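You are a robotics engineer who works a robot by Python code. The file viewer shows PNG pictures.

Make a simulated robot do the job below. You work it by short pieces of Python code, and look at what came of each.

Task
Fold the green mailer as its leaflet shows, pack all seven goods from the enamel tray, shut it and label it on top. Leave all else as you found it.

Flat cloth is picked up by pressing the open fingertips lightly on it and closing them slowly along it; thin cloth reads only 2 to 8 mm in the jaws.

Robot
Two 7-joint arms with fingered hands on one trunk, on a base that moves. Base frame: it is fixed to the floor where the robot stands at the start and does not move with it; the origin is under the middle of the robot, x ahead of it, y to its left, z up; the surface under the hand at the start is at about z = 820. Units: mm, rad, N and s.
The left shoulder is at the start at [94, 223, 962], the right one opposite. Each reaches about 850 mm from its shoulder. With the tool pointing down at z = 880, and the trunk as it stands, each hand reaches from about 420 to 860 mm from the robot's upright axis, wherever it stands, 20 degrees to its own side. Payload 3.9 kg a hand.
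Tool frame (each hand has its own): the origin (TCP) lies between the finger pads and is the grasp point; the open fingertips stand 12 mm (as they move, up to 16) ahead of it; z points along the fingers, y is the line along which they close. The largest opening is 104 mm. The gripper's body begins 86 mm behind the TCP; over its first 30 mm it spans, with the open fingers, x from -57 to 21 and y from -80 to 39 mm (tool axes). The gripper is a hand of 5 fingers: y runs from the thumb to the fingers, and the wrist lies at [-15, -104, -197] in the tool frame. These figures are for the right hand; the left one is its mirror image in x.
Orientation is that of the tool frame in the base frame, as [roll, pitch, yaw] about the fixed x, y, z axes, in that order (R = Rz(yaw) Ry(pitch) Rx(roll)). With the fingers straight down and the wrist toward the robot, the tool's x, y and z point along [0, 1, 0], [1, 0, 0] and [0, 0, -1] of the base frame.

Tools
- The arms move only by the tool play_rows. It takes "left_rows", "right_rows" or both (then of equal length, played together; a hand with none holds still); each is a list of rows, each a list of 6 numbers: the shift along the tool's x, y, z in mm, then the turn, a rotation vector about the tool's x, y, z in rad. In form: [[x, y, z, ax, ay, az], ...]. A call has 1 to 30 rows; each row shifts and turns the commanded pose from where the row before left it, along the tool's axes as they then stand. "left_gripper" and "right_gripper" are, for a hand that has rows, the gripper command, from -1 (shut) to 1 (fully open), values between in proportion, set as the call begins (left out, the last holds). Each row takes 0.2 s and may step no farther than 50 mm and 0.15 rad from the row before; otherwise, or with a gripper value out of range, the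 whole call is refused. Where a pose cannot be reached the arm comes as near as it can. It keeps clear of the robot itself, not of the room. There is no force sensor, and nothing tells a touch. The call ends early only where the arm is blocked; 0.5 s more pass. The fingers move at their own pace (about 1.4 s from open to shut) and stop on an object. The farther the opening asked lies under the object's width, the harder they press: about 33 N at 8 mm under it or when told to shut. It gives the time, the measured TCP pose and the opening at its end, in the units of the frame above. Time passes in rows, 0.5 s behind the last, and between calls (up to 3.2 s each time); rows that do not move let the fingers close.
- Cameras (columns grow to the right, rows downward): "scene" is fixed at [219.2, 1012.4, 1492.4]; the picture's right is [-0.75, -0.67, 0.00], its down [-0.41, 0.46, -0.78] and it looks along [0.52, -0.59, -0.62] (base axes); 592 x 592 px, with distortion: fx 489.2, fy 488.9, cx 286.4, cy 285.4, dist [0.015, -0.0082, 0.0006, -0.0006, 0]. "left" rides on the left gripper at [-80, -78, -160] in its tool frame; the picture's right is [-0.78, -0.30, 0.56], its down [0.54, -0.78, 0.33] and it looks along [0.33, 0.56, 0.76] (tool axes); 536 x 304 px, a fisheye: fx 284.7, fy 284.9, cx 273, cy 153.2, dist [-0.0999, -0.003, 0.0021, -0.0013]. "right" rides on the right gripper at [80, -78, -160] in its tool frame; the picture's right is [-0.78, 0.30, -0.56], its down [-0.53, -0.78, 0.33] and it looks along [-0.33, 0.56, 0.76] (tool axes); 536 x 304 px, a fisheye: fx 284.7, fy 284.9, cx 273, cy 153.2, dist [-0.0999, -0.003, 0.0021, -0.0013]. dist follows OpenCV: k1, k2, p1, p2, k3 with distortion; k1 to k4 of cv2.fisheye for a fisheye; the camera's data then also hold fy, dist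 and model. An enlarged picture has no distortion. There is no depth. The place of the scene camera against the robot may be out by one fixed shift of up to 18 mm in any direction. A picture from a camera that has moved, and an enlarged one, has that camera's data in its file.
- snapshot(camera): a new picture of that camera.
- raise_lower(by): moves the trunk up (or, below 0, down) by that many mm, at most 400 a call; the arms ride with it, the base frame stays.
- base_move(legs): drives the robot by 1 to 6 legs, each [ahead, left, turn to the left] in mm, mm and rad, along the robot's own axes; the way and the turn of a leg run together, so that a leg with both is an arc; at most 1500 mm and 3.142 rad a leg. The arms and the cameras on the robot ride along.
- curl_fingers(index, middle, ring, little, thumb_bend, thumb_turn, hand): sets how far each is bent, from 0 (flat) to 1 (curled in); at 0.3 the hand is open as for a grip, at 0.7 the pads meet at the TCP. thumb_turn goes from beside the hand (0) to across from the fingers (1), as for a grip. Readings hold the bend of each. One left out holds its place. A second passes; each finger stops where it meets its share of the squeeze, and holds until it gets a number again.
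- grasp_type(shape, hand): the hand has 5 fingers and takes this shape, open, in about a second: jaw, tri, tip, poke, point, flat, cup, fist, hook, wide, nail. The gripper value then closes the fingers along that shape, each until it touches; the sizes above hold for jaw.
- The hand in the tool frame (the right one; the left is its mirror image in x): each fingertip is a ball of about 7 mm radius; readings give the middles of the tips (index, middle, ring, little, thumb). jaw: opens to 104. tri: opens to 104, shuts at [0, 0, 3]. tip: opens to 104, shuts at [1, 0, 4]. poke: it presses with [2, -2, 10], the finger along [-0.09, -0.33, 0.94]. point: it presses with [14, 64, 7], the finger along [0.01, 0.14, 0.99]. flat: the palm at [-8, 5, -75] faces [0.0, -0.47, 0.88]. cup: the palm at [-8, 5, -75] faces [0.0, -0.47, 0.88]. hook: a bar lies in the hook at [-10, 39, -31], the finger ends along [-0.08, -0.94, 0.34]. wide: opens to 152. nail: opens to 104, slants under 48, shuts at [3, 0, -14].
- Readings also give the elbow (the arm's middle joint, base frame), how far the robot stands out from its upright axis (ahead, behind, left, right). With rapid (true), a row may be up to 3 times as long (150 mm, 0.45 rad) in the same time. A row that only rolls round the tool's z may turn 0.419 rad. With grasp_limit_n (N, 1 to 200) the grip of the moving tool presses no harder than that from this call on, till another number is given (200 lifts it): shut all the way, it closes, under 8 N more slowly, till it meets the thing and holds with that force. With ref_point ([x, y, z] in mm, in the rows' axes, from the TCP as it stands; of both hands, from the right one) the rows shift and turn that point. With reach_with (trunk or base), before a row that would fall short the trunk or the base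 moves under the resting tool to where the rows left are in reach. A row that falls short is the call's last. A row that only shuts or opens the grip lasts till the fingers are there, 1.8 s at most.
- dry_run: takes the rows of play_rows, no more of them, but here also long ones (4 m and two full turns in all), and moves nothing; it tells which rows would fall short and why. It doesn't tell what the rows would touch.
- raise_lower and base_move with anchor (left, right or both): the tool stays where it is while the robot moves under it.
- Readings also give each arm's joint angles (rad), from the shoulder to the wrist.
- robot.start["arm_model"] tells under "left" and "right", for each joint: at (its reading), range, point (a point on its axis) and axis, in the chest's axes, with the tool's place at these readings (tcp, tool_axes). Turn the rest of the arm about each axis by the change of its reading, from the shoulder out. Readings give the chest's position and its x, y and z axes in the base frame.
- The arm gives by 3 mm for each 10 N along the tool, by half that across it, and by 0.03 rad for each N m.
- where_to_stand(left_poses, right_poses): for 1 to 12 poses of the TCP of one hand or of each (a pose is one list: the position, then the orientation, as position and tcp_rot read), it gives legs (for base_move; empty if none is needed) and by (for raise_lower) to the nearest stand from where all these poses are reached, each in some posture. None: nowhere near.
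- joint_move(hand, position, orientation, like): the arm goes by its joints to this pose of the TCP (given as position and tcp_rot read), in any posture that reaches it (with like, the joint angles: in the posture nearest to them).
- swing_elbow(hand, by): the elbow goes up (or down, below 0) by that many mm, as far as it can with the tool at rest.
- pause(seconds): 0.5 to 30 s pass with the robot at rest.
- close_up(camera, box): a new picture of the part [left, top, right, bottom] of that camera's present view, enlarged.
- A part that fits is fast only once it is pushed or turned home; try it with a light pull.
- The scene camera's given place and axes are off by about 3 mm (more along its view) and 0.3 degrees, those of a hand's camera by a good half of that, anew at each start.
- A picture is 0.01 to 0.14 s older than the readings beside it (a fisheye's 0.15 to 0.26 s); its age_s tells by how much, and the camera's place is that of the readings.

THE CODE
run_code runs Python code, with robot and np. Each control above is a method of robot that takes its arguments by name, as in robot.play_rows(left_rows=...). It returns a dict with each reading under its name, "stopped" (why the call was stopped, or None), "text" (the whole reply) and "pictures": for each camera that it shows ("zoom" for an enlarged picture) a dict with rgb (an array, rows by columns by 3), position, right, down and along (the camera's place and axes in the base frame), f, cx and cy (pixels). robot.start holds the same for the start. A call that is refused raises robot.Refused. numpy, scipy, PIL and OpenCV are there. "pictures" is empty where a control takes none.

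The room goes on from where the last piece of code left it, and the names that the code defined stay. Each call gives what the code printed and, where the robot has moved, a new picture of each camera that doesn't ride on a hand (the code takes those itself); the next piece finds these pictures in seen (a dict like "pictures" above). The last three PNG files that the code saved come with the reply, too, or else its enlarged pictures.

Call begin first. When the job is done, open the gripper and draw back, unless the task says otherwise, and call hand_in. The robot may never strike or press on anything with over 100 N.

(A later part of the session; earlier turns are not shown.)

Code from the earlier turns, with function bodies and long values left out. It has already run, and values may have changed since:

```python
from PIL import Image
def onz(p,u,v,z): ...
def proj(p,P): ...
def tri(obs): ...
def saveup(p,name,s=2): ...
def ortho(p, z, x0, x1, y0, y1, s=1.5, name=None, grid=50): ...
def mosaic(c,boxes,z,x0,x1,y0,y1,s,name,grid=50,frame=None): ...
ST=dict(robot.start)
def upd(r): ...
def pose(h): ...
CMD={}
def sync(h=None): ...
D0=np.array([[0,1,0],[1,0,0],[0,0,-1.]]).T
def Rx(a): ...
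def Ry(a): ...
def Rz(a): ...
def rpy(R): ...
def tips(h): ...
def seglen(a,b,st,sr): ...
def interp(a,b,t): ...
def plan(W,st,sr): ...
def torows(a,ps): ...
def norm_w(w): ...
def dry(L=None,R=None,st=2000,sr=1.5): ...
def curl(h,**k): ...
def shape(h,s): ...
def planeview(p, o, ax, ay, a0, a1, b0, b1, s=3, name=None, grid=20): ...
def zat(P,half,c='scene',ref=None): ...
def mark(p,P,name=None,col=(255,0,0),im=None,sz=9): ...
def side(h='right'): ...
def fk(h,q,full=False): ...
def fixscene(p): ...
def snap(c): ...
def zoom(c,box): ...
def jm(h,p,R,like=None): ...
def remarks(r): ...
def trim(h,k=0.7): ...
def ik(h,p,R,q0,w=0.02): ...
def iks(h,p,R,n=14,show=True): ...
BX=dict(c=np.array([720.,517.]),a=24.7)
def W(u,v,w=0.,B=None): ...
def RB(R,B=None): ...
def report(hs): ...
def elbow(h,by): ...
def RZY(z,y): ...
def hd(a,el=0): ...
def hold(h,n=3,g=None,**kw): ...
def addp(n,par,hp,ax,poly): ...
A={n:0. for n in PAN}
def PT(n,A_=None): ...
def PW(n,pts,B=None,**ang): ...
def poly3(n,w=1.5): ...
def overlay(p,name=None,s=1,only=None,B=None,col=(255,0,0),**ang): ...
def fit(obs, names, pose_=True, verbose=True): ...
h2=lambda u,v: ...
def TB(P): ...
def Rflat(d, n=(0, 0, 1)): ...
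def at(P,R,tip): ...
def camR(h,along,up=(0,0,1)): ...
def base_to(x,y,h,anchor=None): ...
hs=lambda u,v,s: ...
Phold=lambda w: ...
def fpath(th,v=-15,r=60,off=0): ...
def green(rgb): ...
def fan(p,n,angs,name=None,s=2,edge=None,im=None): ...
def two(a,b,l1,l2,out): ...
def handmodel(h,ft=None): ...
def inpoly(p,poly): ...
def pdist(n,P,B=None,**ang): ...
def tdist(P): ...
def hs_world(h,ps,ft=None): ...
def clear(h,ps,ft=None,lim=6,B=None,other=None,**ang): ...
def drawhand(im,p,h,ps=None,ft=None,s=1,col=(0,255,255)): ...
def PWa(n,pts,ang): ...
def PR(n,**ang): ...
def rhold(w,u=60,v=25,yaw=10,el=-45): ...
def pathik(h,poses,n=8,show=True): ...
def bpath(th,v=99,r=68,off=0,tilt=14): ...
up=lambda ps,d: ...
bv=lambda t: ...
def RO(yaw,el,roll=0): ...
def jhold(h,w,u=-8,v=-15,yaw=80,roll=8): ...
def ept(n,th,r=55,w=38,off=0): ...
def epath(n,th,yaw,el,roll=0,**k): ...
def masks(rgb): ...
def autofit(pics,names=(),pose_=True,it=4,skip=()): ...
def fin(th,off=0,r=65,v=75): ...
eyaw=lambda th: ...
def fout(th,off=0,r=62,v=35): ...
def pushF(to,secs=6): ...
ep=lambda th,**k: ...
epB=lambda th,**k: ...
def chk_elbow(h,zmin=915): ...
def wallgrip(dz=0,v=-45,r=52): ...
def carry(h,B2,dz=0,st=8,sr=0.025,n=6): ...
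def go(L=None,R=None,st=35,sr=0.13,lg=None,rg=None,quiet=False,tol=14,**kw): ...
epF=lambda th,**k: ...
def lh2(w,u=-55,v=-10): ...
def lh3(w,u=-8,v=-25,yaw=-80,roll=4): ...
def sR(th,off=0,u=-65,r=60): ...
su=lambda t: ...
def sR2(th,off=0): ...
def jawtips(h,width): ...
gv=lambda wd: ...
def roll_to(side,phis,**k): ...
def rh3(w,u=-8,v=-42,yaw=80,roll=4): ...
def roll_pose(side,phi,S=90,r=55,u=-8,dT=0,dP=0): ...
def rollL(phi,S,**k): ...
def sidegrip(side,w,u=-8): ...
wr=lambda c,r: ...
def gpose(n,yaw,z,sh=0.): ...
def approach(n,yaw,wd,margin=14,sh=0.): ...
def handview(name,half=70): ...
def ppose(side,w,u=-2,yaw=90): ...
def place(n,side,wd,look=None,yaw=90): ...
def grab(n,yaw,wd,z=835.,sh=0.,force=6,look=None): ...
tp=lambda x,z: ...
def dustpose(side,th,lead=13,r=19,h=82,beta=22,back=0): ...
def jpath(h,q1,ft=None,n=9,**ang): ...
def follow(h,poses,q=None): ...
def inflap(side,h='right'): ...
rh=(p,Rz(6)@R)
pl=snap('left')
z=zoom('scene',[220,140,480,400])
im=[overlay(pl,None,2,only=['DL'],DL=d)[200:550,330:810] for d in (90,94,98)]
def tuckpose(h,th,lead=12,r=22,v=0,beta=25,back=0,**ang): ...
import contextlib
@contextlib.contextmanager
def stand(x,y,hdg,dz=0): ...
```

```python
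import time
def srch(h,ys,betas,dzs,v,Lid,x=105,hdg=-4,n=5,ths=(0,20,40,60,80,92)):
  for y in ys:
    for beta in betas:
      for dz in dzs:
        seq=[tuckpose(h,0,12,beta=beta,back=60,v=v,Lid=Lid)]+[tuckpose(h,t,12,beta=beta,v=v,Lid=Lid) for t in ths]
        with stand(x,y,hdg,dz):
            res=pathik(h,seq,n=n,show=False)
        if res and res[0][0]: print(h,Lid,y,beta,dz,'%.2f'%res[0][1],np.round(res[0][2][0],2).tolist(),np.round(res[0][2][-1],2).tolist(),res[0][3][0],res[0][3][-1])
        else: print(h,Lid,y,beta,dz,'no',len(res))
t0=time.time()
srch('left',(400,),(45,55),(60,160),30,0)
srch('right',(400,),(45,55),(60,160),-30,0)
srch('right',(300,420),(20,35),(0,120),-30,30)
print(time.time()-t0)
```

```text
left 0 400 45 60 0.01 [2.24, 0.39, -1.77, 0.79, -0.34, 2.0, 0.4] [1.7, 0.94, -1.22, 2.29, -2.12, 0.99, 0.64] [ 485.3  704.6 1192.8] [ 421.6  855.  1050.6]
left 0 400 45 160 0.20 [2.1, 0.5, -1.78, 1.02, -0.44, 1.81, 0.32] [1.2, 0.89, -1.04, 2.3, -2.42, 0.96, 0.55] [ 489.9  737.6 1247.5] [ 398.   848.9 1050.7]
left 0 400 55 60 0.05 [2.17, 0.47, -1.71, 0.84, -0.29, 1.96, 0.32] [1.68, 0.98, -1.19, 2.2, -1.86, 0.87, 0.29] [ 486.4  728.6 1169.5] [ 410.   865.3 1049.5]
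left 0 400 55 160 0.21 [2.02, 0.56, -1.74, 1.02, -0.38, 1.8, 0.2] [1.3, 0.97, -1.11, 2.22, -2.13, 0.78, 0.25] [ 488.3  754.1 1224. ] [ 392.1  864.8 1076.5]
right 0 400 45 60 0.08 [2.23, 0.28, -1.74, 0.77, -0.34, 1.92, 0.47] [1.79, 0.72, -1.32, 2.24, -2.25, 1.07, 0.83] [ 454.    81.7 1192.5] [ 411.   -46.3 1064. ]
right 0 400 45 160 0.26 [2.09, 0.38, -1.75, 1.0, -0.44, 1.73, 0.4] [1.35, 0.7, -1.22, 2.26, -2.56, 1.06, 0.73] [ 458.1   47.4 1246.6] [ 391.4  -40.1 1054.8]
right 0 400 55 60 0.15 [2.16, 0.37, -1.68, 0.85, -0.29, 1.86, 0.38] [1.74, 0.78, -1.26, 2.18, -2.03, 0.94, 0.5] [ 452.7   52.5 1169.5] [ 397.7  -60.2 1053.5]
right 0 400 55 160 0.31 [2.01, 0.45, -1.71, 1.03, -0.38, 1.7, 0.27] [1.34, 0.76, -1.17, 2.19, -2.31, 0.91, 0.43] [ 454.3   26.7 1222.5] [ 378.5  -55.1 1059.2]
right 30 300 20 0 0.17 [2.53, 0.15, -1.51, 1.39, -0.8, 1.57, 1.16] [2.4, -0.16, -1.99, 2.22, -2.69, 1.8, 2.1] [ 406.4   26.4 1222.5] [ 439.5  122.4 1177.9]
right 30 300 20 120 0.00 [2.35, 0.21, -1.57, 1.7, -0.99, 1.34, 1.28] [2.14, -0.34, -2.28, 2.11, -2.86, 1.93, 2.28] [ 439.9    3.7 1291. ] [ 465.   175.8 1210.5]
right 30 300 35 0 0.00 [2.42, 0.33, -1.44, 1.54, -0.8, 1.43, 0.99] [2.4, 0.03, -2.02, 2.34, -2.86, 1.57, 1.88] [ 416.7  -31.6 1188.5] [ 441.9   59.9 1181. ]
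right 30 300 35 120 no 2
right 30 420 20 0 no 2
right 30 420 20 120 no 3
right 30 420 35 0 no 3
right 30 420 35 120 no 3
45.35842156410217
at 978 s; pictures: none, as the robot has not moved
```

```python
go(L=[up(CMD['left'],(-40,70,40))])
hold('right',4,gv(40))
base_to(105,400,np.radians(-4),anchor='both')
r=upd(robot.raise_lower(by=160,anchor='right')); print(remarks(r),r['stopped']); sync('left')
report(['left','right']); print(ST['chest position'])
for v in (-15,0,15):
  for t in (0,45,90,98):
    print(v,t,clear('left',tuckpose('left',t,12,beta=45,v=v),jawtips('left',0),lim=8,other=(pose('right'),None),T=t))
```

```text
left at [ 509.3  603.1 1068.5] err [-2.1 -0.6  0.3] rot 0.004 w 41.2 elb [ 368. 1061. 1185.] q [2.71, 0.82, -1.77, 2.41, 1.24, -0.59, -0.04]
[] None [106.0, 405.4, -0.064]
[] None
left at [ 510.5  611.1 1227.1] err [0. 0. 0.] rot 0.000 w 41.2 elb [ 187.  954. 1192.] q [1.68, 1.54, -1.05, 2.24, 2.17, -0.81, -1.47]
right at [515.  300.4 869.5] err [ 1.   8.6 -0.5] rot 0.010 w 41.0 elb [ 342.  -38. 1091.] q [1.24, 0.74, -1.43, 1.76, 1.73, -1.02, -0.78]
[87.0, 408.9, 1178.0]
-15 0 T:idxT -3, T:thT -1, T:th1 -1, T:midT -0, T:th2 1, T:idx2 2, T:ringT 4, T:palm 7, T:mid2 8
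-15 45 T:idxT -3, T:thT -1, T:th1 -1, T:midT -0, T:th2 1, T:idx2 2, T:ringT 4, T:palm 7, T:mid2 8
-15 90 Lid:idxT 7, T:idxT -3, T:thT -1, T:th1 -1, T:midT -0, T:th2 1, T:idx2 2, T:ringT 4, T:palm 7, T:mid2 8
-15 98 Lid:idxT 6, T:idxT -3, T:thT -1, T:th1 -1, T:midT -0, T:th2 1, T:idx2 2, T:ringT 4, T:palm 7, T:mid2 8
0 0 T:idxT -3, T:thT -1, T:th1 -1, T:midT -0, T:th2 1, T:idx2 2, T:ringT 4, T:palm 7, T:mid2 8
0 45 T:idxT -3, T:thT -1, T:th1 -1, T:midT -0, T:th2 1, T:idx2 2, T:ringT 4, T:palm 7, T:mid2 8
0 90 Lid:idxT 7, T:idxT -3, T:thT -1, T:th1 -1, T:midT -0, T:th2 1, T:idx2 2, T:ringT 4, T:palm 7, T:mid2 8
0 98 Lid:idxT 6, T:idxT -3, T:thT -1, T:th1 -1, T:midT -0, T:th2 1, T:idx2 2, T:ringT 4, T:palm 7, T:mid2 8
15 0 T:idxT -3, T:thT -1, T:th1 -1, T:midT -0, T:th2 1, T:idx2 2, T:ringT 4, T:mid2 8
15 45 T:idxT -3, T:thT -1, T:th1 -1, T:midT -0, T:th2 1, T:idx2 2, T:ringT 4, T:mid2 8
15 90 Lid:idxT 7, T:idxT -3, T:thT -1, T:th1 -1, T:midT -0, T:th2 1, T:idx2 2, T:ringT 4, T:mid2 8, DL:palm 1, DL:idx1 7
15 98 Lid:idxT 6, T:idxT -3, T:thT -1, T:th1 -1, T:midT -0, T:th2 1, T:idx2 2, T:ringT 4, T:mid2 8, DL:palm -1, DL:idx1 8
at 992 s; pictures: scene
```

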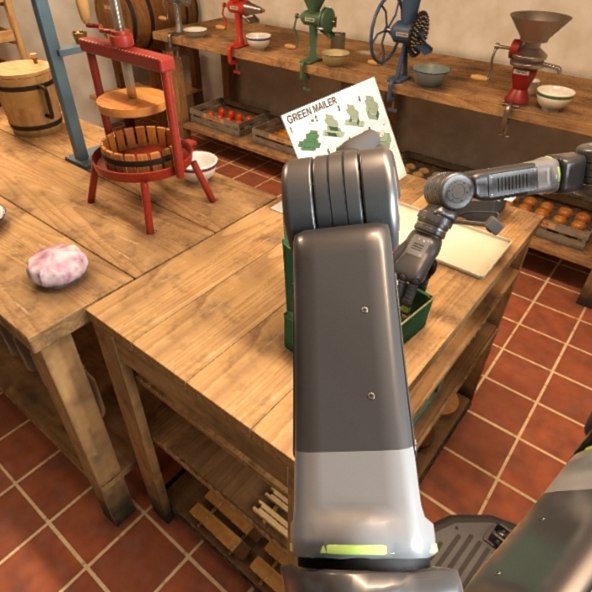

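```python
print(ST['chest axes'], fk('left',ST['left_joint angles'],True)[2][:3])
for beta in (45,55):
    seq=[tuckpose('left',0,12,beta=beta,back=75,v=-8)]+[tuckpose('left',t,12,beta=beta,v=-8) for t in (0,20,40,60,80,92)]
    res=pathik('left',seq,n=8)
```

```text
[[0.9973, -0.0628, -0.0369], [0.0628, 0.998, -0.0009], [0.0369, -0.0014, 0.9993]] [[ 134.8  557.7 1177. ]
 [ 139.1  627.1 1177.2]
 [ 148.2  725.  1177.4]]
True 0.00 [1.86, 0.16, -1.93, 0.43, -0.34, 2.01, 0.16] [1.13, 0.71, -1.18, 2.06, -2.45, 0.9, 0.54] [ 458.6  639.7 1251.2] [ 386.2  811.2 1064.1]
True 0.00 [1.84, 0.17, -1.83, 0.45, -0.42, 2.01, 0.19] [1.13, 0.71, -1.18, 2.06, -2.45, 0.9, 0.54] [ 459.3  643.2 1247.2] [ 386.2  811.2 1064.1]
True 0.00 [1.84, 0.17, -1.83, 0.45, -0.43, 2.01, 0.19] [1.13, 0.71, -1.18, 2.06, -2.45, 0.9, 0.54] [ 459.3  643.3 1247.1] [ 386.2  811.2 1064.1]
True 0.00 [1.76, 0.23, -1.71, 0.45, -0.43, 2.01, 0.09] [1.19, 0.76, -1.22, 1.99, -2.16, 0.76, 0.23] [ 462.1  662.6 1223. ] [ 383.4  825.4 1083.9]
True 0.00 [1.78, 0.22, -1.82, 0.44, -0.33, 2.01, 0.06] [1.2, 0.76, -1.22, 1.99, -2.16, 0.76, 0.23] [ 461.7  659.3 1227.9] [ 383.4  825.4 1084. ]
True 0.00 [1.76, 0.23, -1.71, 0.46, -0.43, 2.01, 0.09] [1.19, 0.76, -1.22, 1.99, -2.16, 0.76, 0.23] [ 462.1  662.6 1223. ] [ 383.4  825.4 1083.9]
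at 992 s; pictures: none, as the robot has not moved
```

```python
srch('left',(405,),(45,),(0,),-8,0,x=115,hdg=-16,n=8)
srch('left',(405,),(45,),(0,),-8,0,x=115,hdg=-24,n=8)
srch('left',(440,),(45,),(0,),-8,0,x=115,hdg=-24,n=8)
```

```text
left 0 405 45 0 0.24 [1.89, 0.65, -1.79, 1.03, -0.48, 1.75, 0.37] [0.94, 0.97, -0.99, 2.27, -2.54, 0.98, 0.66] [ 497.7  717.5 1249.4] [ 422.7  820.6 1062.2]
left 0 405 45 0 0.13 [1.59, 0.88, -1.21, 1.22, -0.79, 1.84, 0.63] [0.74, 1.15, -0.81, 2.38, -2.59, 0.99, 0.75] [ 524.5  730.9 1181.5] [ 439.2  825.7 1074. ]
left 0 440 45 0 0.17 [1.59, 0.8, -1.2, 1.19, -0.81, 1.8, 0.66] [0.92, 1.04, -0.99, 2.34, -2.64, 1.06, 0.82] [ 533.7  742.  1181.4] [ 467.6  827.8 1071.2]
at 992 s; pictures: none, as the robot has not moved
```

```python
go(R=[rh],st=10)
base_to(112,405,np.radians(-16),anchor='both')
go(R=[rh],st=10)
ap=tuckpose('left',0,8,beta=45,back=95,v=-8); print(ap[0])
q1,e=ik('left',ap[0],ap[1],np.array([1.89,0.65,-1.79,1.03,-0.48,1.75,0.37]),w=0.005); print(q1,e)
jpath('left',q1,n=7)
```

```text
right at [515.8 299.4 870.9] err [1.8 7.6 0.9] rot 0.009 w 41.0 elb [ 337.  -39. 1089.] q [1.24, 0.74, -1.42, 1.75, 1.73, -1.03, -0.78]
[] None [115.9, 404.0, -0.285]
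right at [516.5 296.2 869.9] err [ 2.5  4.4 -0.1] rot 0.006 w 41.0 elb [ 310.  -16. 1081.] q [1.27, 0.46, -1.44, 1.57, 1.76, -1.1, -0.89]
[ 663.   455.6 1138.7]
[ 1.9  0.6 -1.8  0.9 -0.5  1.9  0.4] 0.005873011869110042
0.00 [ 508.  609. 1231.] elb [ 187.  942. 1177.] hand xmax 526 zmin 1205 
0.17 [ 644.  640. 1333.] elb [ 258.  936. 1183.] hand xmax 655 zmin 1225 
0.33 [ 716.  643. 1417.] elb [ 325.  914. 1192.] hand xmax 731 zmin 1246 
0.50 [ 730.  584. 1452.] elb [ 385.  878. 1205.] hand xmax 753 zmin 1248 
0.67 [ 706.  482. 1402.] elb [ 435.  831. 1220.] hand xmax 741 zmin 1216 
0.83 [ 676.  417. 1269.] elb [ 473.  774. 1236.] hand xmax 789 zmin 1172 
1.00 [ 663.  456. 1139.] elb [ 497.  710. 1252.] hand xmax 822 zmin 1123 T:thT 20, T:th2 27, T:idxT 27
at 996 s; pictures: scene
```

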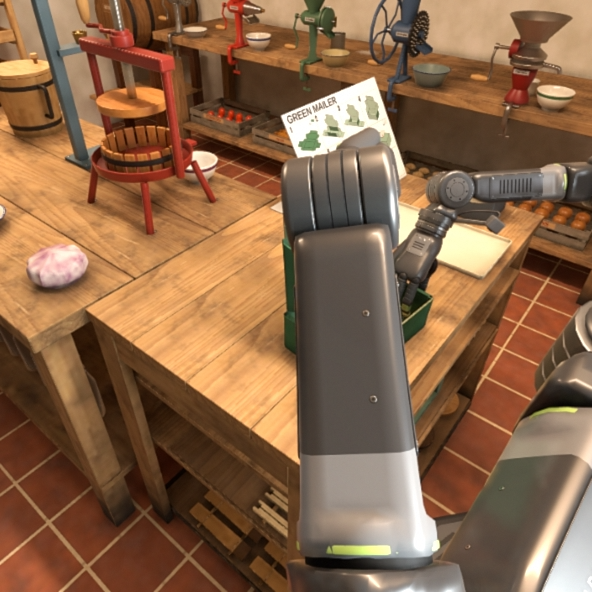

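```python
sync()
p,R=sidegrip('R',50,u=-47); rh=(p,Rz(6)@R)
go(R=[rh],st=10); hold('right',6,-1)
ap2=up(ap,(-25,20,60))
q1,e=ik('left',ap2[0],ap2[1],q1,w=0.005); print(q1,e)
try:
    jm('left',*ap2,like=q1)
except robot.Refused as ex: print(ex)
```

```text
right at [513.1 291.4 869.5] err [-0.7  2.  -0.5] rot 0.007 w 41.0 elb [ 310.  -22. 1082.] q [1.27, 0.47, -1.44, 1.58, 1.77, -1.12, -0.92]
[ 2.   0.7 -1.7  1.  -0.4  2.   0.5] 0.005801019307232454
[] None
[ 638.   476.2 1198.3] [1.99, 0.709, -1.691, 0.991, -0.426, 1.955, 0.536]
at 1004 s; pictures: scene
```

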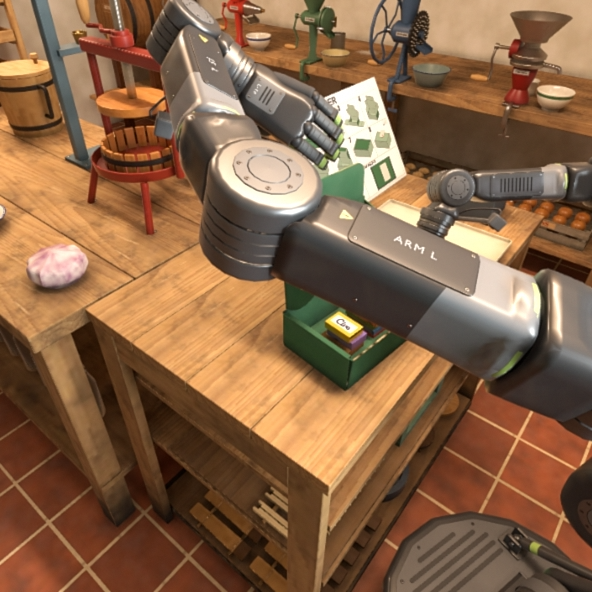

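```python
z=zoom('scene',[220,140,480,400]); pl=snap('left'); pr=snap('right')
autofit([z,pl,pr],['K','Lid'],skip=('DR','DL'))
overlay(z,'z.png',1.5); overlay(pl,'l.png',2); overlay(pr,'r.png',2)
ap=tuckpose('left',0,8,beta=45,back=95,v=-8)
dry(L=[ap]+[tuckpose('left',t,l,beta=45,v=-8) for t,l in [(0,8),(20,12),(40,12),(60,12),(80,12),(95,14)]])
```

```text
fit c [569.1 398.5] a -6.7 {'K': 84.9, 'Lid': 1.0} med res 2.2 682
every row is in reach
left fingertips at the last pose, as now bent (base frame): [[652.0, 384.0, 1023.0], [639.0, 373.0, 1020.0], [625.0, 366.0, 1015.0], [606.0, 365.0, 1008.0], [632.0, 383.0, 1074.0]]
at 1004 s; pictures: scene, z.png, l.png, r.png
```

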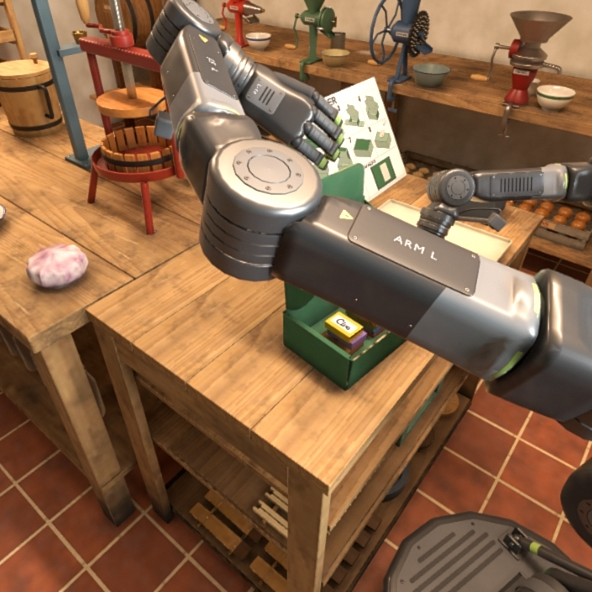

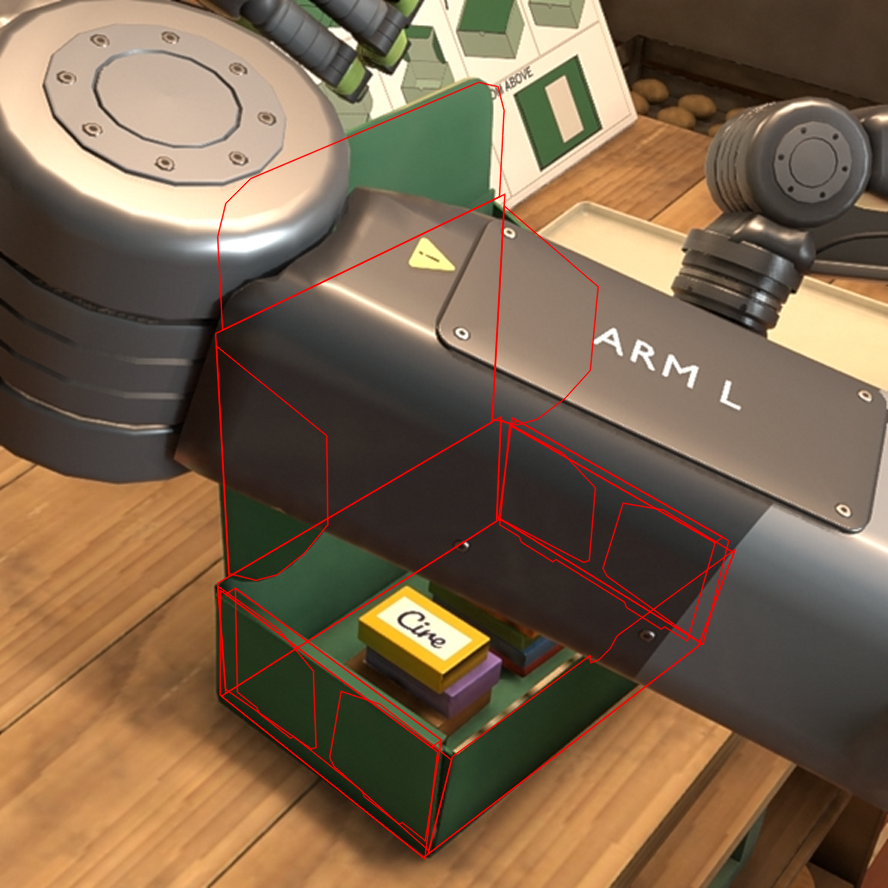

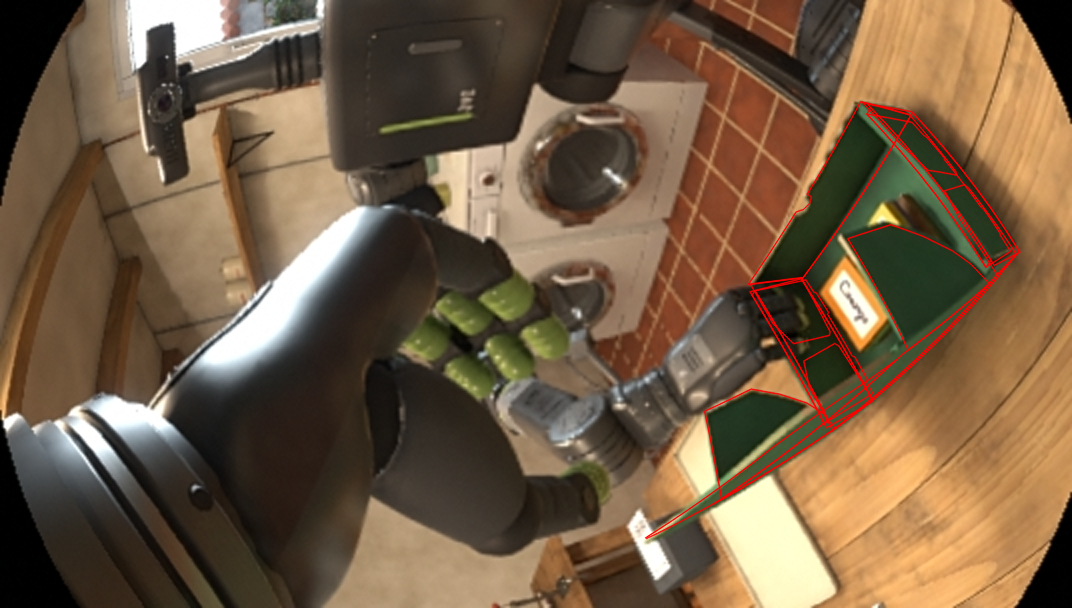

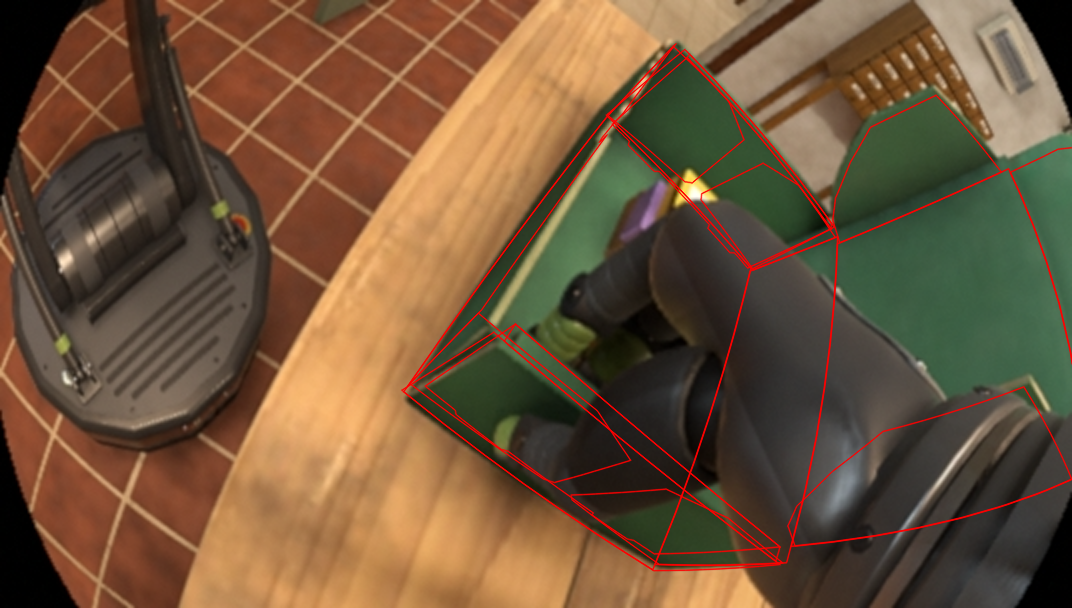

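```python
autofit([z,pl],['K','Lid'],skip=('DR','DL'))
tp=lambda t,l,**k: tuckpose('left',t,l,beta=45,v=-8,**k)
go(L=[tp(0,6,back=95)],st=20,lg=gv(46))
go(L=[tp(0,8)],st=15)
pl=snap('left'); overlay(pl,'l0.png',2)
hold('left',6,-1); print(ST['left_fingertips'])
go(L=[tp(t,l) for t,l in [(0,13),(10,14),(20,14),(30,14),(45,14)]],sr=0.08)
A['T']=45
z=zoom('scene',[220,140,480,400]); pl=snap('left'); overlay(z,'z.png',1.5); overlay(pl,'l.png',2); print(ST['left_fingertips'])
```

```text
fit c [568.2 397.3] a -6.7 {'K': 84.3, 'Lid': 1.5} med res 2.1 513
left at [ 668.8  446.7 1137.4] err [-0.3 -0.8 -1.2] rot 0.003 w 45.9 elb [ 506.  688. 1245.] q [1.85, 0.55, -1.7, 0.76, -0.48, 2.01, 0.38]
left at [ 662.9  380.1 1071.2] err [-0.5 -0.4 -0.3] rot 0.003 w 45.9 elb [ 512.  664. 1222.] q [1.76, 0.49, -1.73, 0.86, -0.51, 1.79, 0.34]
[[-5.0, 6.4, 3.5], [9.1, 4.3, 3.3], [27.1, 1.9, 0.0], [42.6, 1.8, -11.8], [-1.0, -5.8, 2.8]]
left at [ 645.4  382.4 1066.6] err [-0.4 -0.2  1.4] rot 0.011 w 0.0 elb [ 464.  788. 1243.] q [1.93, 0.89, -1.8, 1.81, -1.16, 0.97, 0.4]
[[-5.0, 6.4, 3.5], [9.1, 4.3, 3.3], [26.9, 0.0, -0.7], [42.6, 1.8, -11.8], [-1.6, -5.6, 3.1]]
at 1014 s; pictures: scene, l0.png, z.png, l.png
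```

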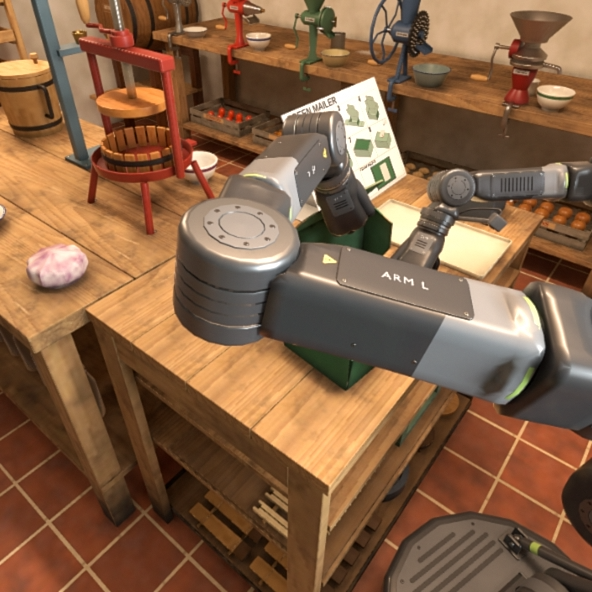

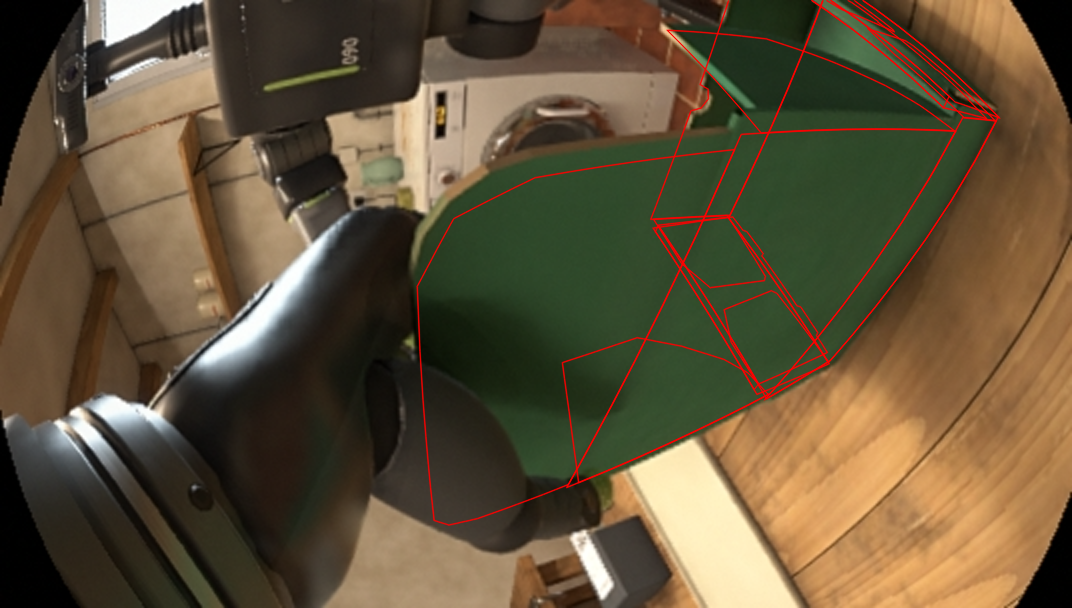

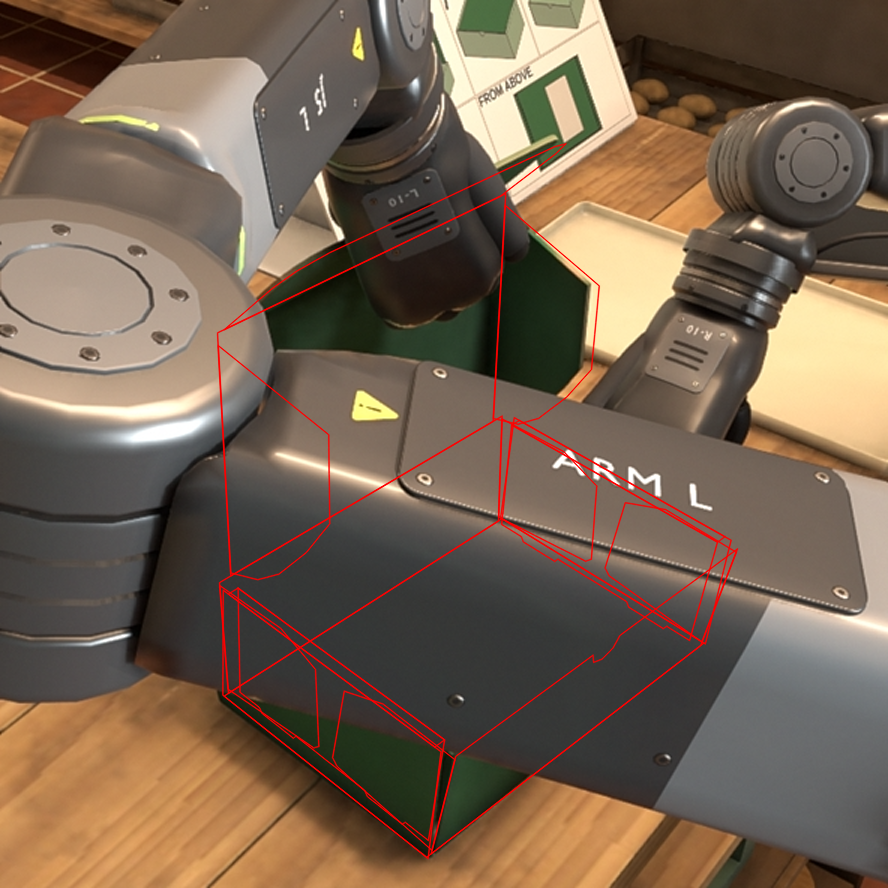

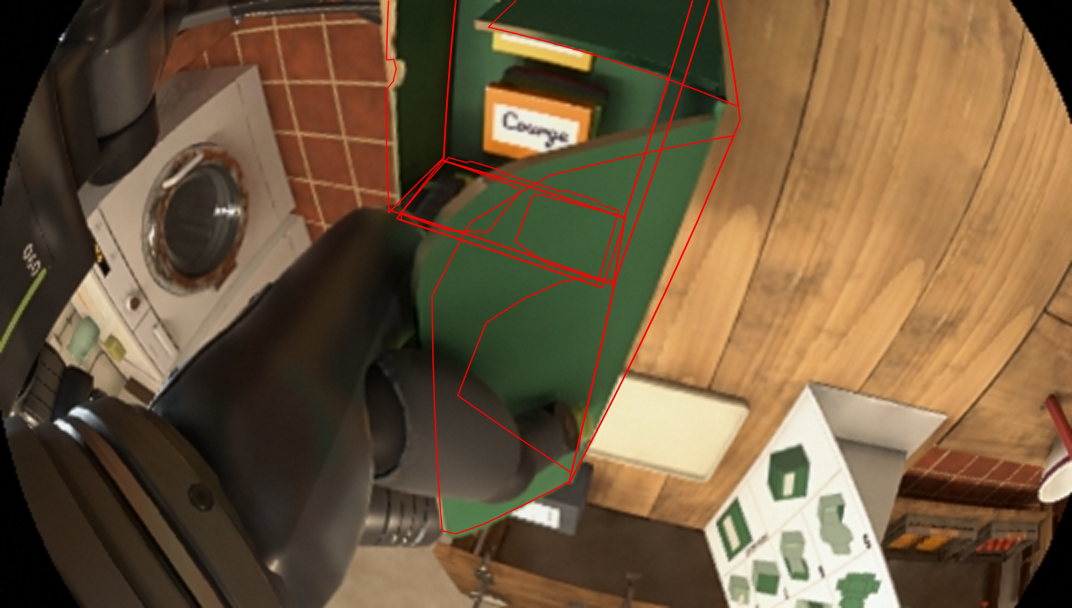

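```python
go(L=[tp(t,l) for t,l in [(55,12),(65,12),(75,12),(89,12)]],sr=0.08)
A['T']=90
pl=snap('left'); z=zoom('scene',[220,140,480,400]); overlay(z,'z.png',1.5); overlay(pl,'l.png',2)
upd(robot.pause(seconds=2))
go(L=[tp(t,l) for t,l in [(80,10),(70,8),(62,6)]],sr=0.1)
hold('left',5,gv(44))
go(L=[tp(60,4,back=45)],st=15)
A['T']=60
pl2=snap('left'); overlay(pl2,'l2.png',2)
```

```text
left at [ 636.3  382.3 1050.5] err [-1.6 -1.2  1.6] rot 0.006 w 0.0 elb [ 446.  821. 1201.] q [1.76, 1.02, -1.89, 2.24, -2.55, 0.69, 1.06]
left at [ 641.3  382.8 1062.2] err [-0.1 -0.3  2.2] rot 0.006 w 0.0 elb [ 452.  802. 1257.] q [2.01, 0.92, -1.94, 1.95, -1.33, 0.78, 0.48]
left at [ 618.6  417.4 1075.8] err [ 0.4 -0.4 -1. ] rot 0.004 w 43.7 elb [ 430.  830. 1253.] q [2.05, 1.04, -1.91, 2.01, -1.23, 0.9, 0.44]
at 1025 s; pictures: scene, z.png, l.png, l2.png
```

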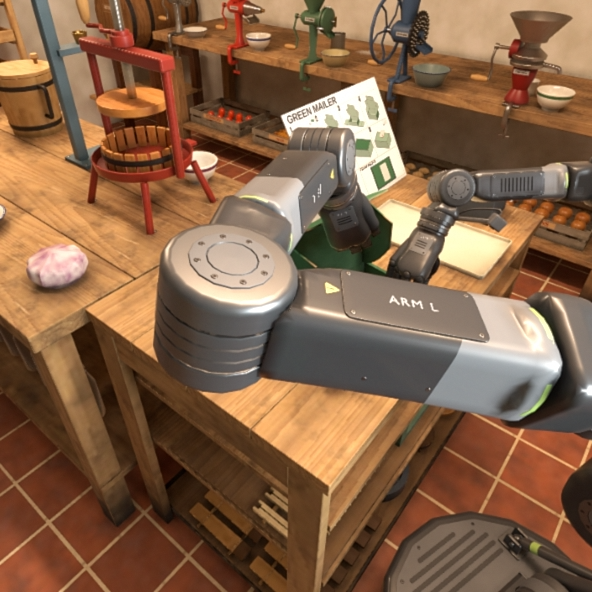

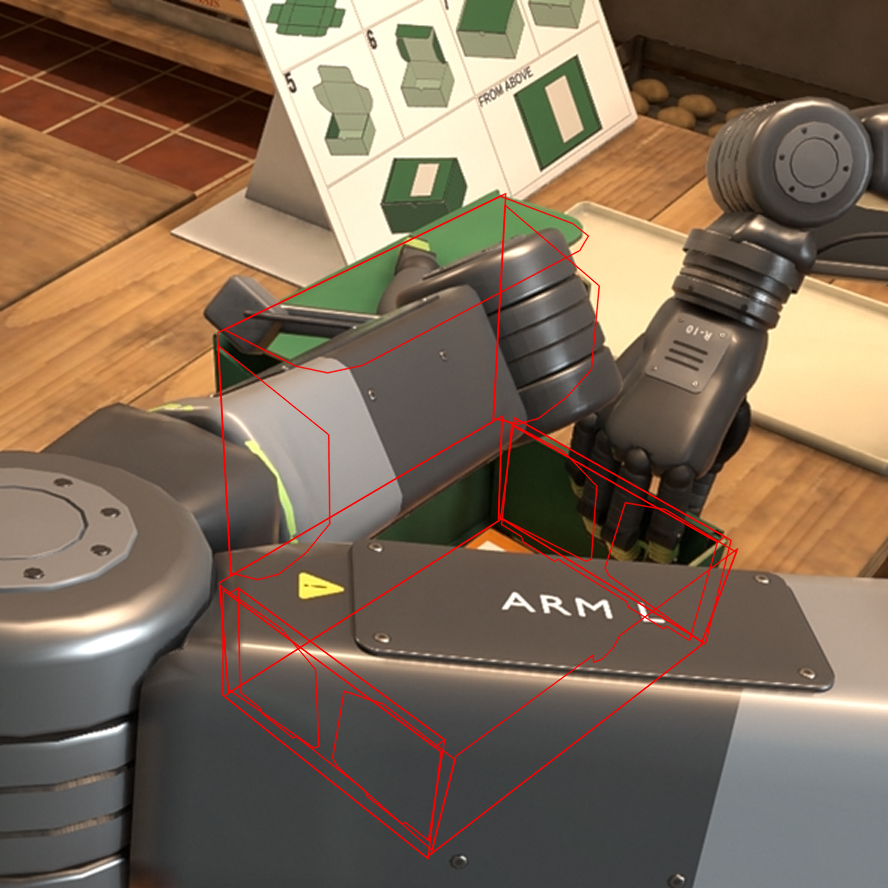

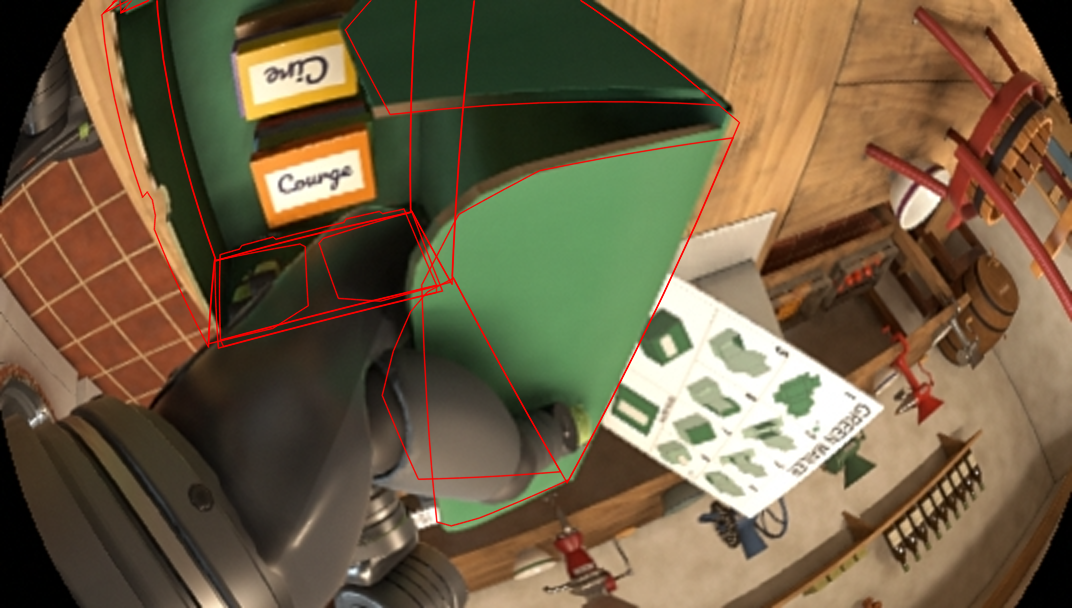

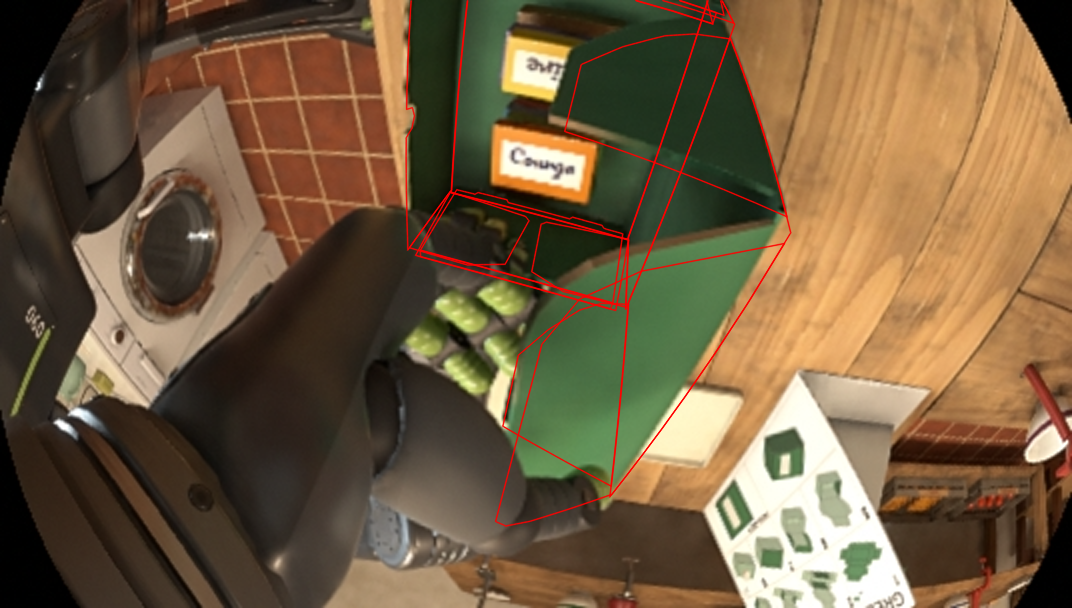

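```python
go(L=[tp(55,4,back=130)],st=25)
hold('right',4,gv(42))
go(R=[up(CMD['right'],(0,0,45)),up(CMD['right'],(-25,-20,100)),up(CMD['right'],(-70,-60,150))],st=25)
pk=(np.array([560,700,1060.]),RB(Rz(-90)@D0))
for t in np.linspace(0,1,6): print(clear('left',interp(CMD['left'],pk,t),lim=25))
dry(L=[pk])
```

```text
left at [ 577.1  481.9 1116.7] err [-2.  -1.   1.3] rot 0.005 w 43.7 elb [ 383.  879. 1238.] q [2.15, 1.24, -1.83, 2.09, -1.06, 1.14, 0.38]
right at [ 444.1  230.  1019.7] err [ 0.3  0.6 -0.3] rot 0.003 w 40.3 elb [ 253.  -85. 1148.] q [1.47, 0.75, -1.26, 1.9, 1.98, -1.33, -0.75]






every row is in reach
left fingertips at the last pose, as now bent (base frame): [[550.0, 671.0, 1055.0], [567.0, 669.0, 1055.0], [583.0, 666.0, 1059.0], [599.0, 663.0, 1071.0], [563.0, 729.0, 1056.0]]
at 1031 s; pictures: scene
```

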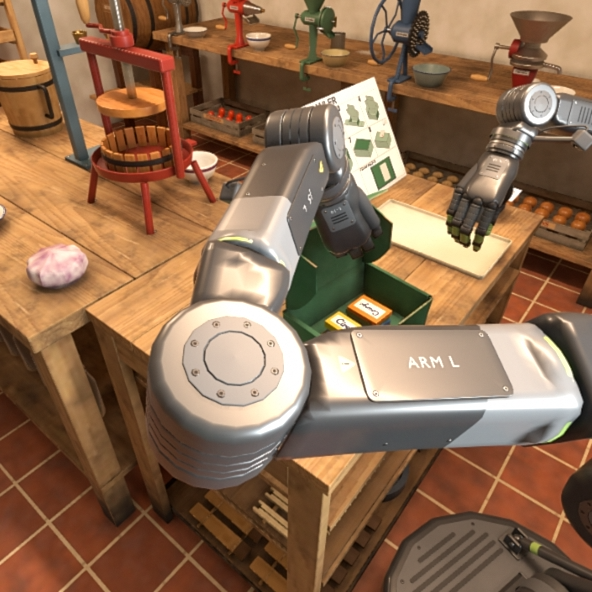

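```python
go(L=[up(CMD['left'],(-20,60,10)),pk])
go(L=[up(pk,(-60,60,60))],R=[up(CMD['right'],(0,-60,130))])
r=upd(robot.raise_lower(by=-140)); sync(); print(remarks(r),ST['chest position'])
z=zoom('scene',[220,140,480,400]); A['T']=58; autofit([z],['K','Lid','T','DR','DL']); overlay(z,'z.png',2)
```

```text
left at [ 558.7  699.3 1058.6] err [-1.3 -0.7 -1.4] rot 0.005 w 44.0 elb [ 316.  920. 1185.] q [2.05, 1.53, -1.78, 1.72, -0.92, 1.54, 2.0]
left at [ 500.4  757.8 1121.3] err [ 0.4 -2.2  1.3] rot 0.001 w 44.0 elb [ 276.  932. 1166.] q [2.16, 1.67, -1.6, 1.74, -0.88, 1.85, 2.08]
right at [ 444.3  170.  1150.4] err [0.5 0.6 0.4] rot 0.003 w 40.3 elb [ 248.  -93. 1202.] q [1.69, 0.78, -1.12, 1.71, 2.2, -1.62, -0.77]
[] [140.6, 398.7, 1032.7]
fit c [573.6 397. ] a -5.0 {'K': 86.0, 'Lid': 0.2, 'T': 57.5, 'DR': 94.7, 'DL': 69.8} med res 0.8 320
at 1040 s; pictures: scene, z.png
```

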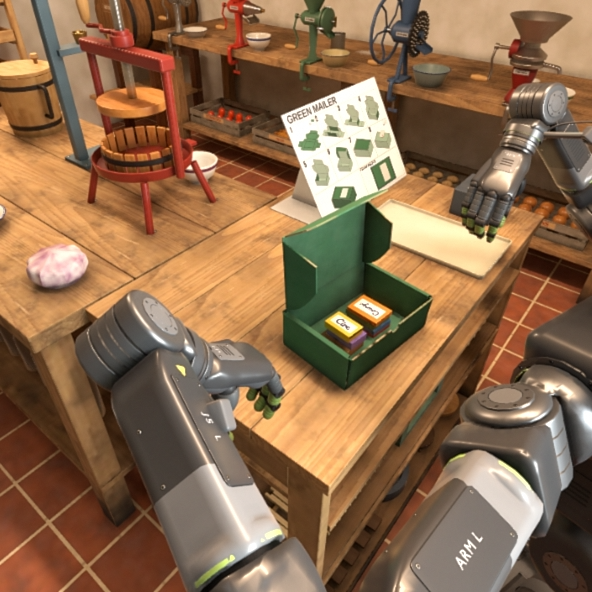

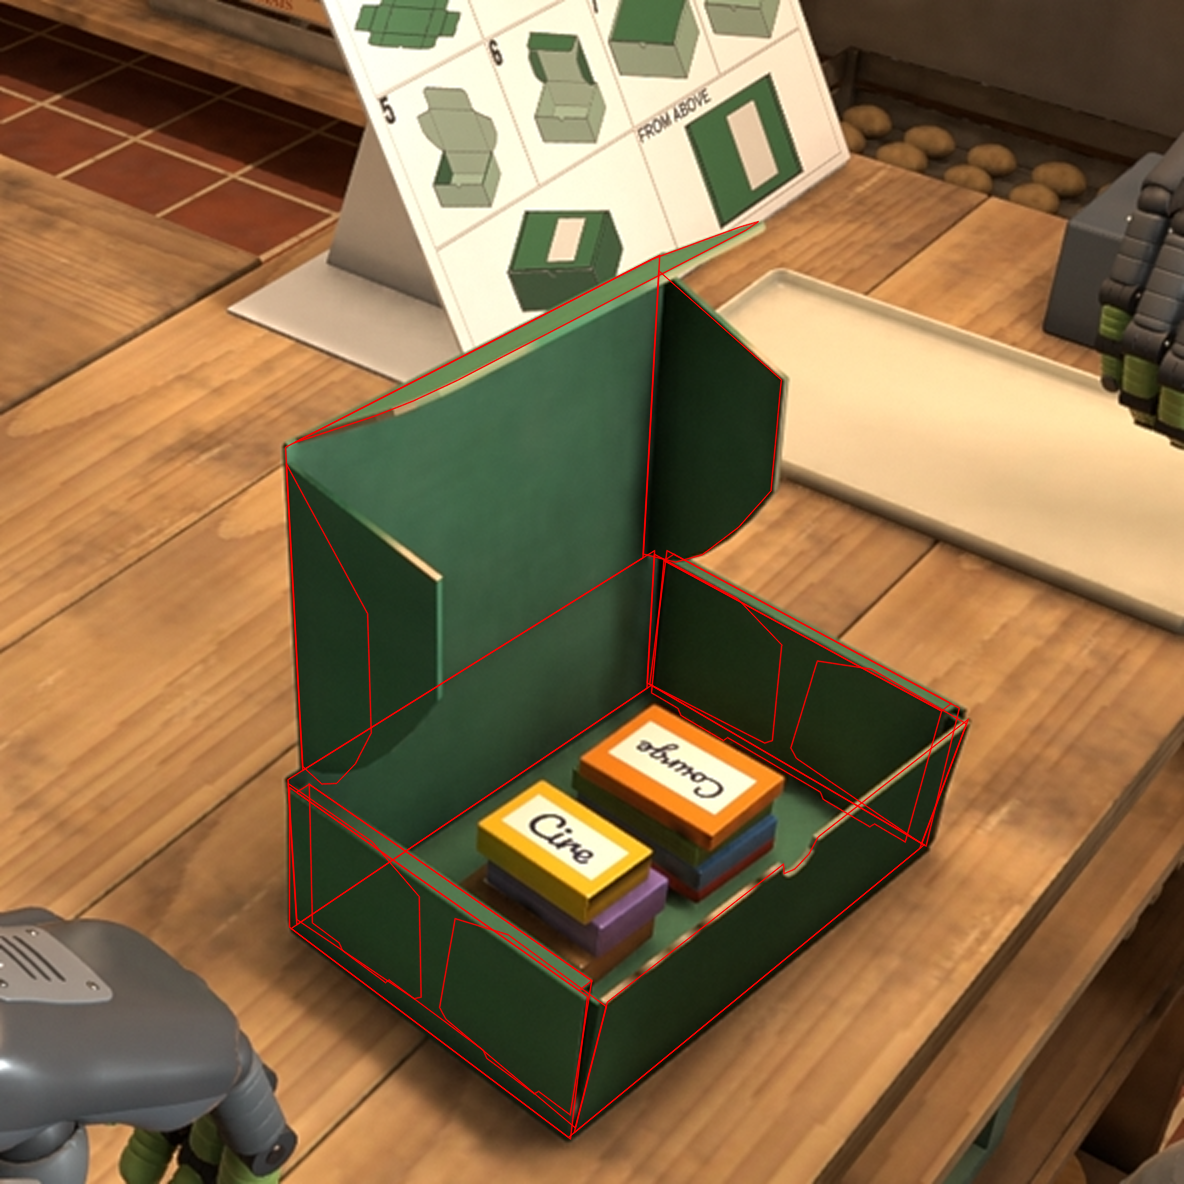

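```python
A.update(DL=96,DR=92,T=59)
from scipy.optimize import brentq
def LA(al,K=None): return dict(Lid=al+90-(K or A['K']))
def Rp(pitch): return RB(RO(0,pitch-90))
print(np.round(RO(0,30-90),2))
def pull(al,ft,s=14,pitch=22,T=None,off=0,v=6):
    P=PW('T',(303+s,v,-7-off),**LA(al),T=T or A['T']); return at(P,Rp(pitch),ft[0])
def cage(al,th,ft,s=50,off=0):
    an=dict(**LA(al),T=th); Pt=PW('T',(303+s,0,-7.5-off),**an)
    f=(ft[0]+ft[1])/2; d=f[1:]-ft[4][1:]; D=np.linalg.norm(d)
    t=brentq(lambda t:np.linalg.norm(PW('Lid',(303-t,0,-7),**an)-Pt)-D,max(-5,-(s+7)*np.cos(np.radians(th))),120)
    e=Rz(-BX['a'])@(PW('Lid',(303-t,0,-7),**an)-Pt)
    pitch=np.degrees(np.arctan2(e[2],e[0])+np.arctan2(d[1],d[0]))
    cage.t,cage.pitch=t,pitch
    return at(Pt,Rp(pitch),ft[4])
def press(al,ft,t,pitch,v=0):
    f=(ft[0]+ft[1])/2; f[0]=0
    return at(PW('Lid',(303-t,v,-7),**LA(al)),Rp(pitch),f)
ft=jawtips('right',54); ftw=jawtips('right',90)
for al in (0,15,30,50): ps=pull(al,ftw); print(al,ps[0],clear('right',ps,ftw,**LA(al)))
for al,th in [(53,59),(53,75),(53,88),(55,100),(62,100),(68,98)]:
    ps=cage(al,th,ft); tip=Rz(-BX['a'])@(PW('T',(375,0,1.5),**LA(al),T=th)-W(0,0,0))
    print(al,th,ps[0],'t %.0f pitch %.0f'%(cage.t,cage.pitch),'tip',tip[[0,2]],clear('right',ps,ft,**LA(al),T=th))
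for al,pt in [(72,24),(78,12),(85,5),(92,2)]:
    ps=press(al,ft,30,pt); print(al,ps[0],clear('right',ps,ft,**LA(al),T=84+(90-al)*0.5))
ftl=jawtips('left',100)
blk=(W(76.5+1.5+3.5+7+6+2,0,42),RB(Rz(-90)@D0))
print(blk[0],clear('left',blk,ftl,lim=12,other=(cage(68,98,ft),ft),**LA(25)),'|',clear('left',blk,ftl,lim=12,other=(press(92,ft,30,2),ft),**LA(90)))
print(Rz(-BX['a'])@(PW('F',(-154.5,0,3))-W(0,0,0)))
```

```text
[[ 0.   0.9  0.5]
 [ 1.   0.   0. ]
 [ 0.   0.5 -0.9]]
0 [ 598.5  394.9 1045.7] T:midT -1, T:idxT 0, T:ringT 3, T:idx2 4
15 [ 556.6  398.5 1038.2] T:midT -1, T:idxT -0, T:ringT 3
30 [ 518.1  401.9 1020. ] T:midT -1, T:idxT -0, T:ringT 3
50 [476.4 405.5 981.5] T:midT -1, T:idxT 0, T:ringT 3
53 59 [521.5 401.6 984.6] t 17 pitch 7 tip [-103.8  141.5] Lid:midT -0, Lid:idxT 0, Lid:ringT 3, T:thT -0
53 75 [524.8 401.3 976.9] t 21 pitch 16 tip [-93.8 124.2] Lid:midT -0, Lid:idxT 0, Lid:ringT 3, T:thT -0
53 88 [529.9 400.9 970.4] t 26 pitch 21 tip [-82.4 112.5] Lid:midT -0, Lid:idxT 0, Lid:ringT 3, T:thT -0
55 100 [535.  400.4 960. ] t 35 pitch 25 tip [-70.6  99. ] Lid:midT -0, Lid:idxT 0, Lid:ringT 3, T:thT 0
62 100 [528.4 401.  944.8] t 35 pitch 32 tip [-71.9  80.3] Lid:midT -0, Lid:idxT 0, Lid:ringT 3, T:thT -0
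68 98 [522.8 401.5 931.9] t 33 pitch 38 tip [-73.6  64.8] Lid:midT -0, Lid:idxT 0, Lid:ringT 3, T:thT 0
72 [512.7 402.4 933.3] Lid:midT -0, Lid:idxT 0, Lid:ringT 3
78 [507.2 402.8 928.5] Lid:midT -0, Lid:idxT 0, Lid:ringT 4
85 [503.8 403.1 918.4] Lid:midT -0, Lid:idxT 0, Lid:ringT 4
92 [502.5 403.2 905.7] Lid:midT -0, Lid:idxT 0, Lid:ringT 4
[669.8 388.7 862. ] Lid:cam -15, Lid:idx1 -3, Lid:idx2 -3, Lid:th2 3, Lid:th1 4, Lid:palm 8, T:cam -17, DL:cam 1, K:idx1 -4, K:idx2 -4, K:th2 3, K:idxT 3, K:th1 5, K:thT 8 | Lid:idx1 -2, Lid:idx2 -2, Lid:th2 4, Lid:th1 5, K:idx1 -4, K:idx2 -4, K:th2 3, K:idxT 3, K:th1 5, K:thT 8
[-82.5   0.   79.3]
at 1040 s; pictures: none, as the robot has not moved
```

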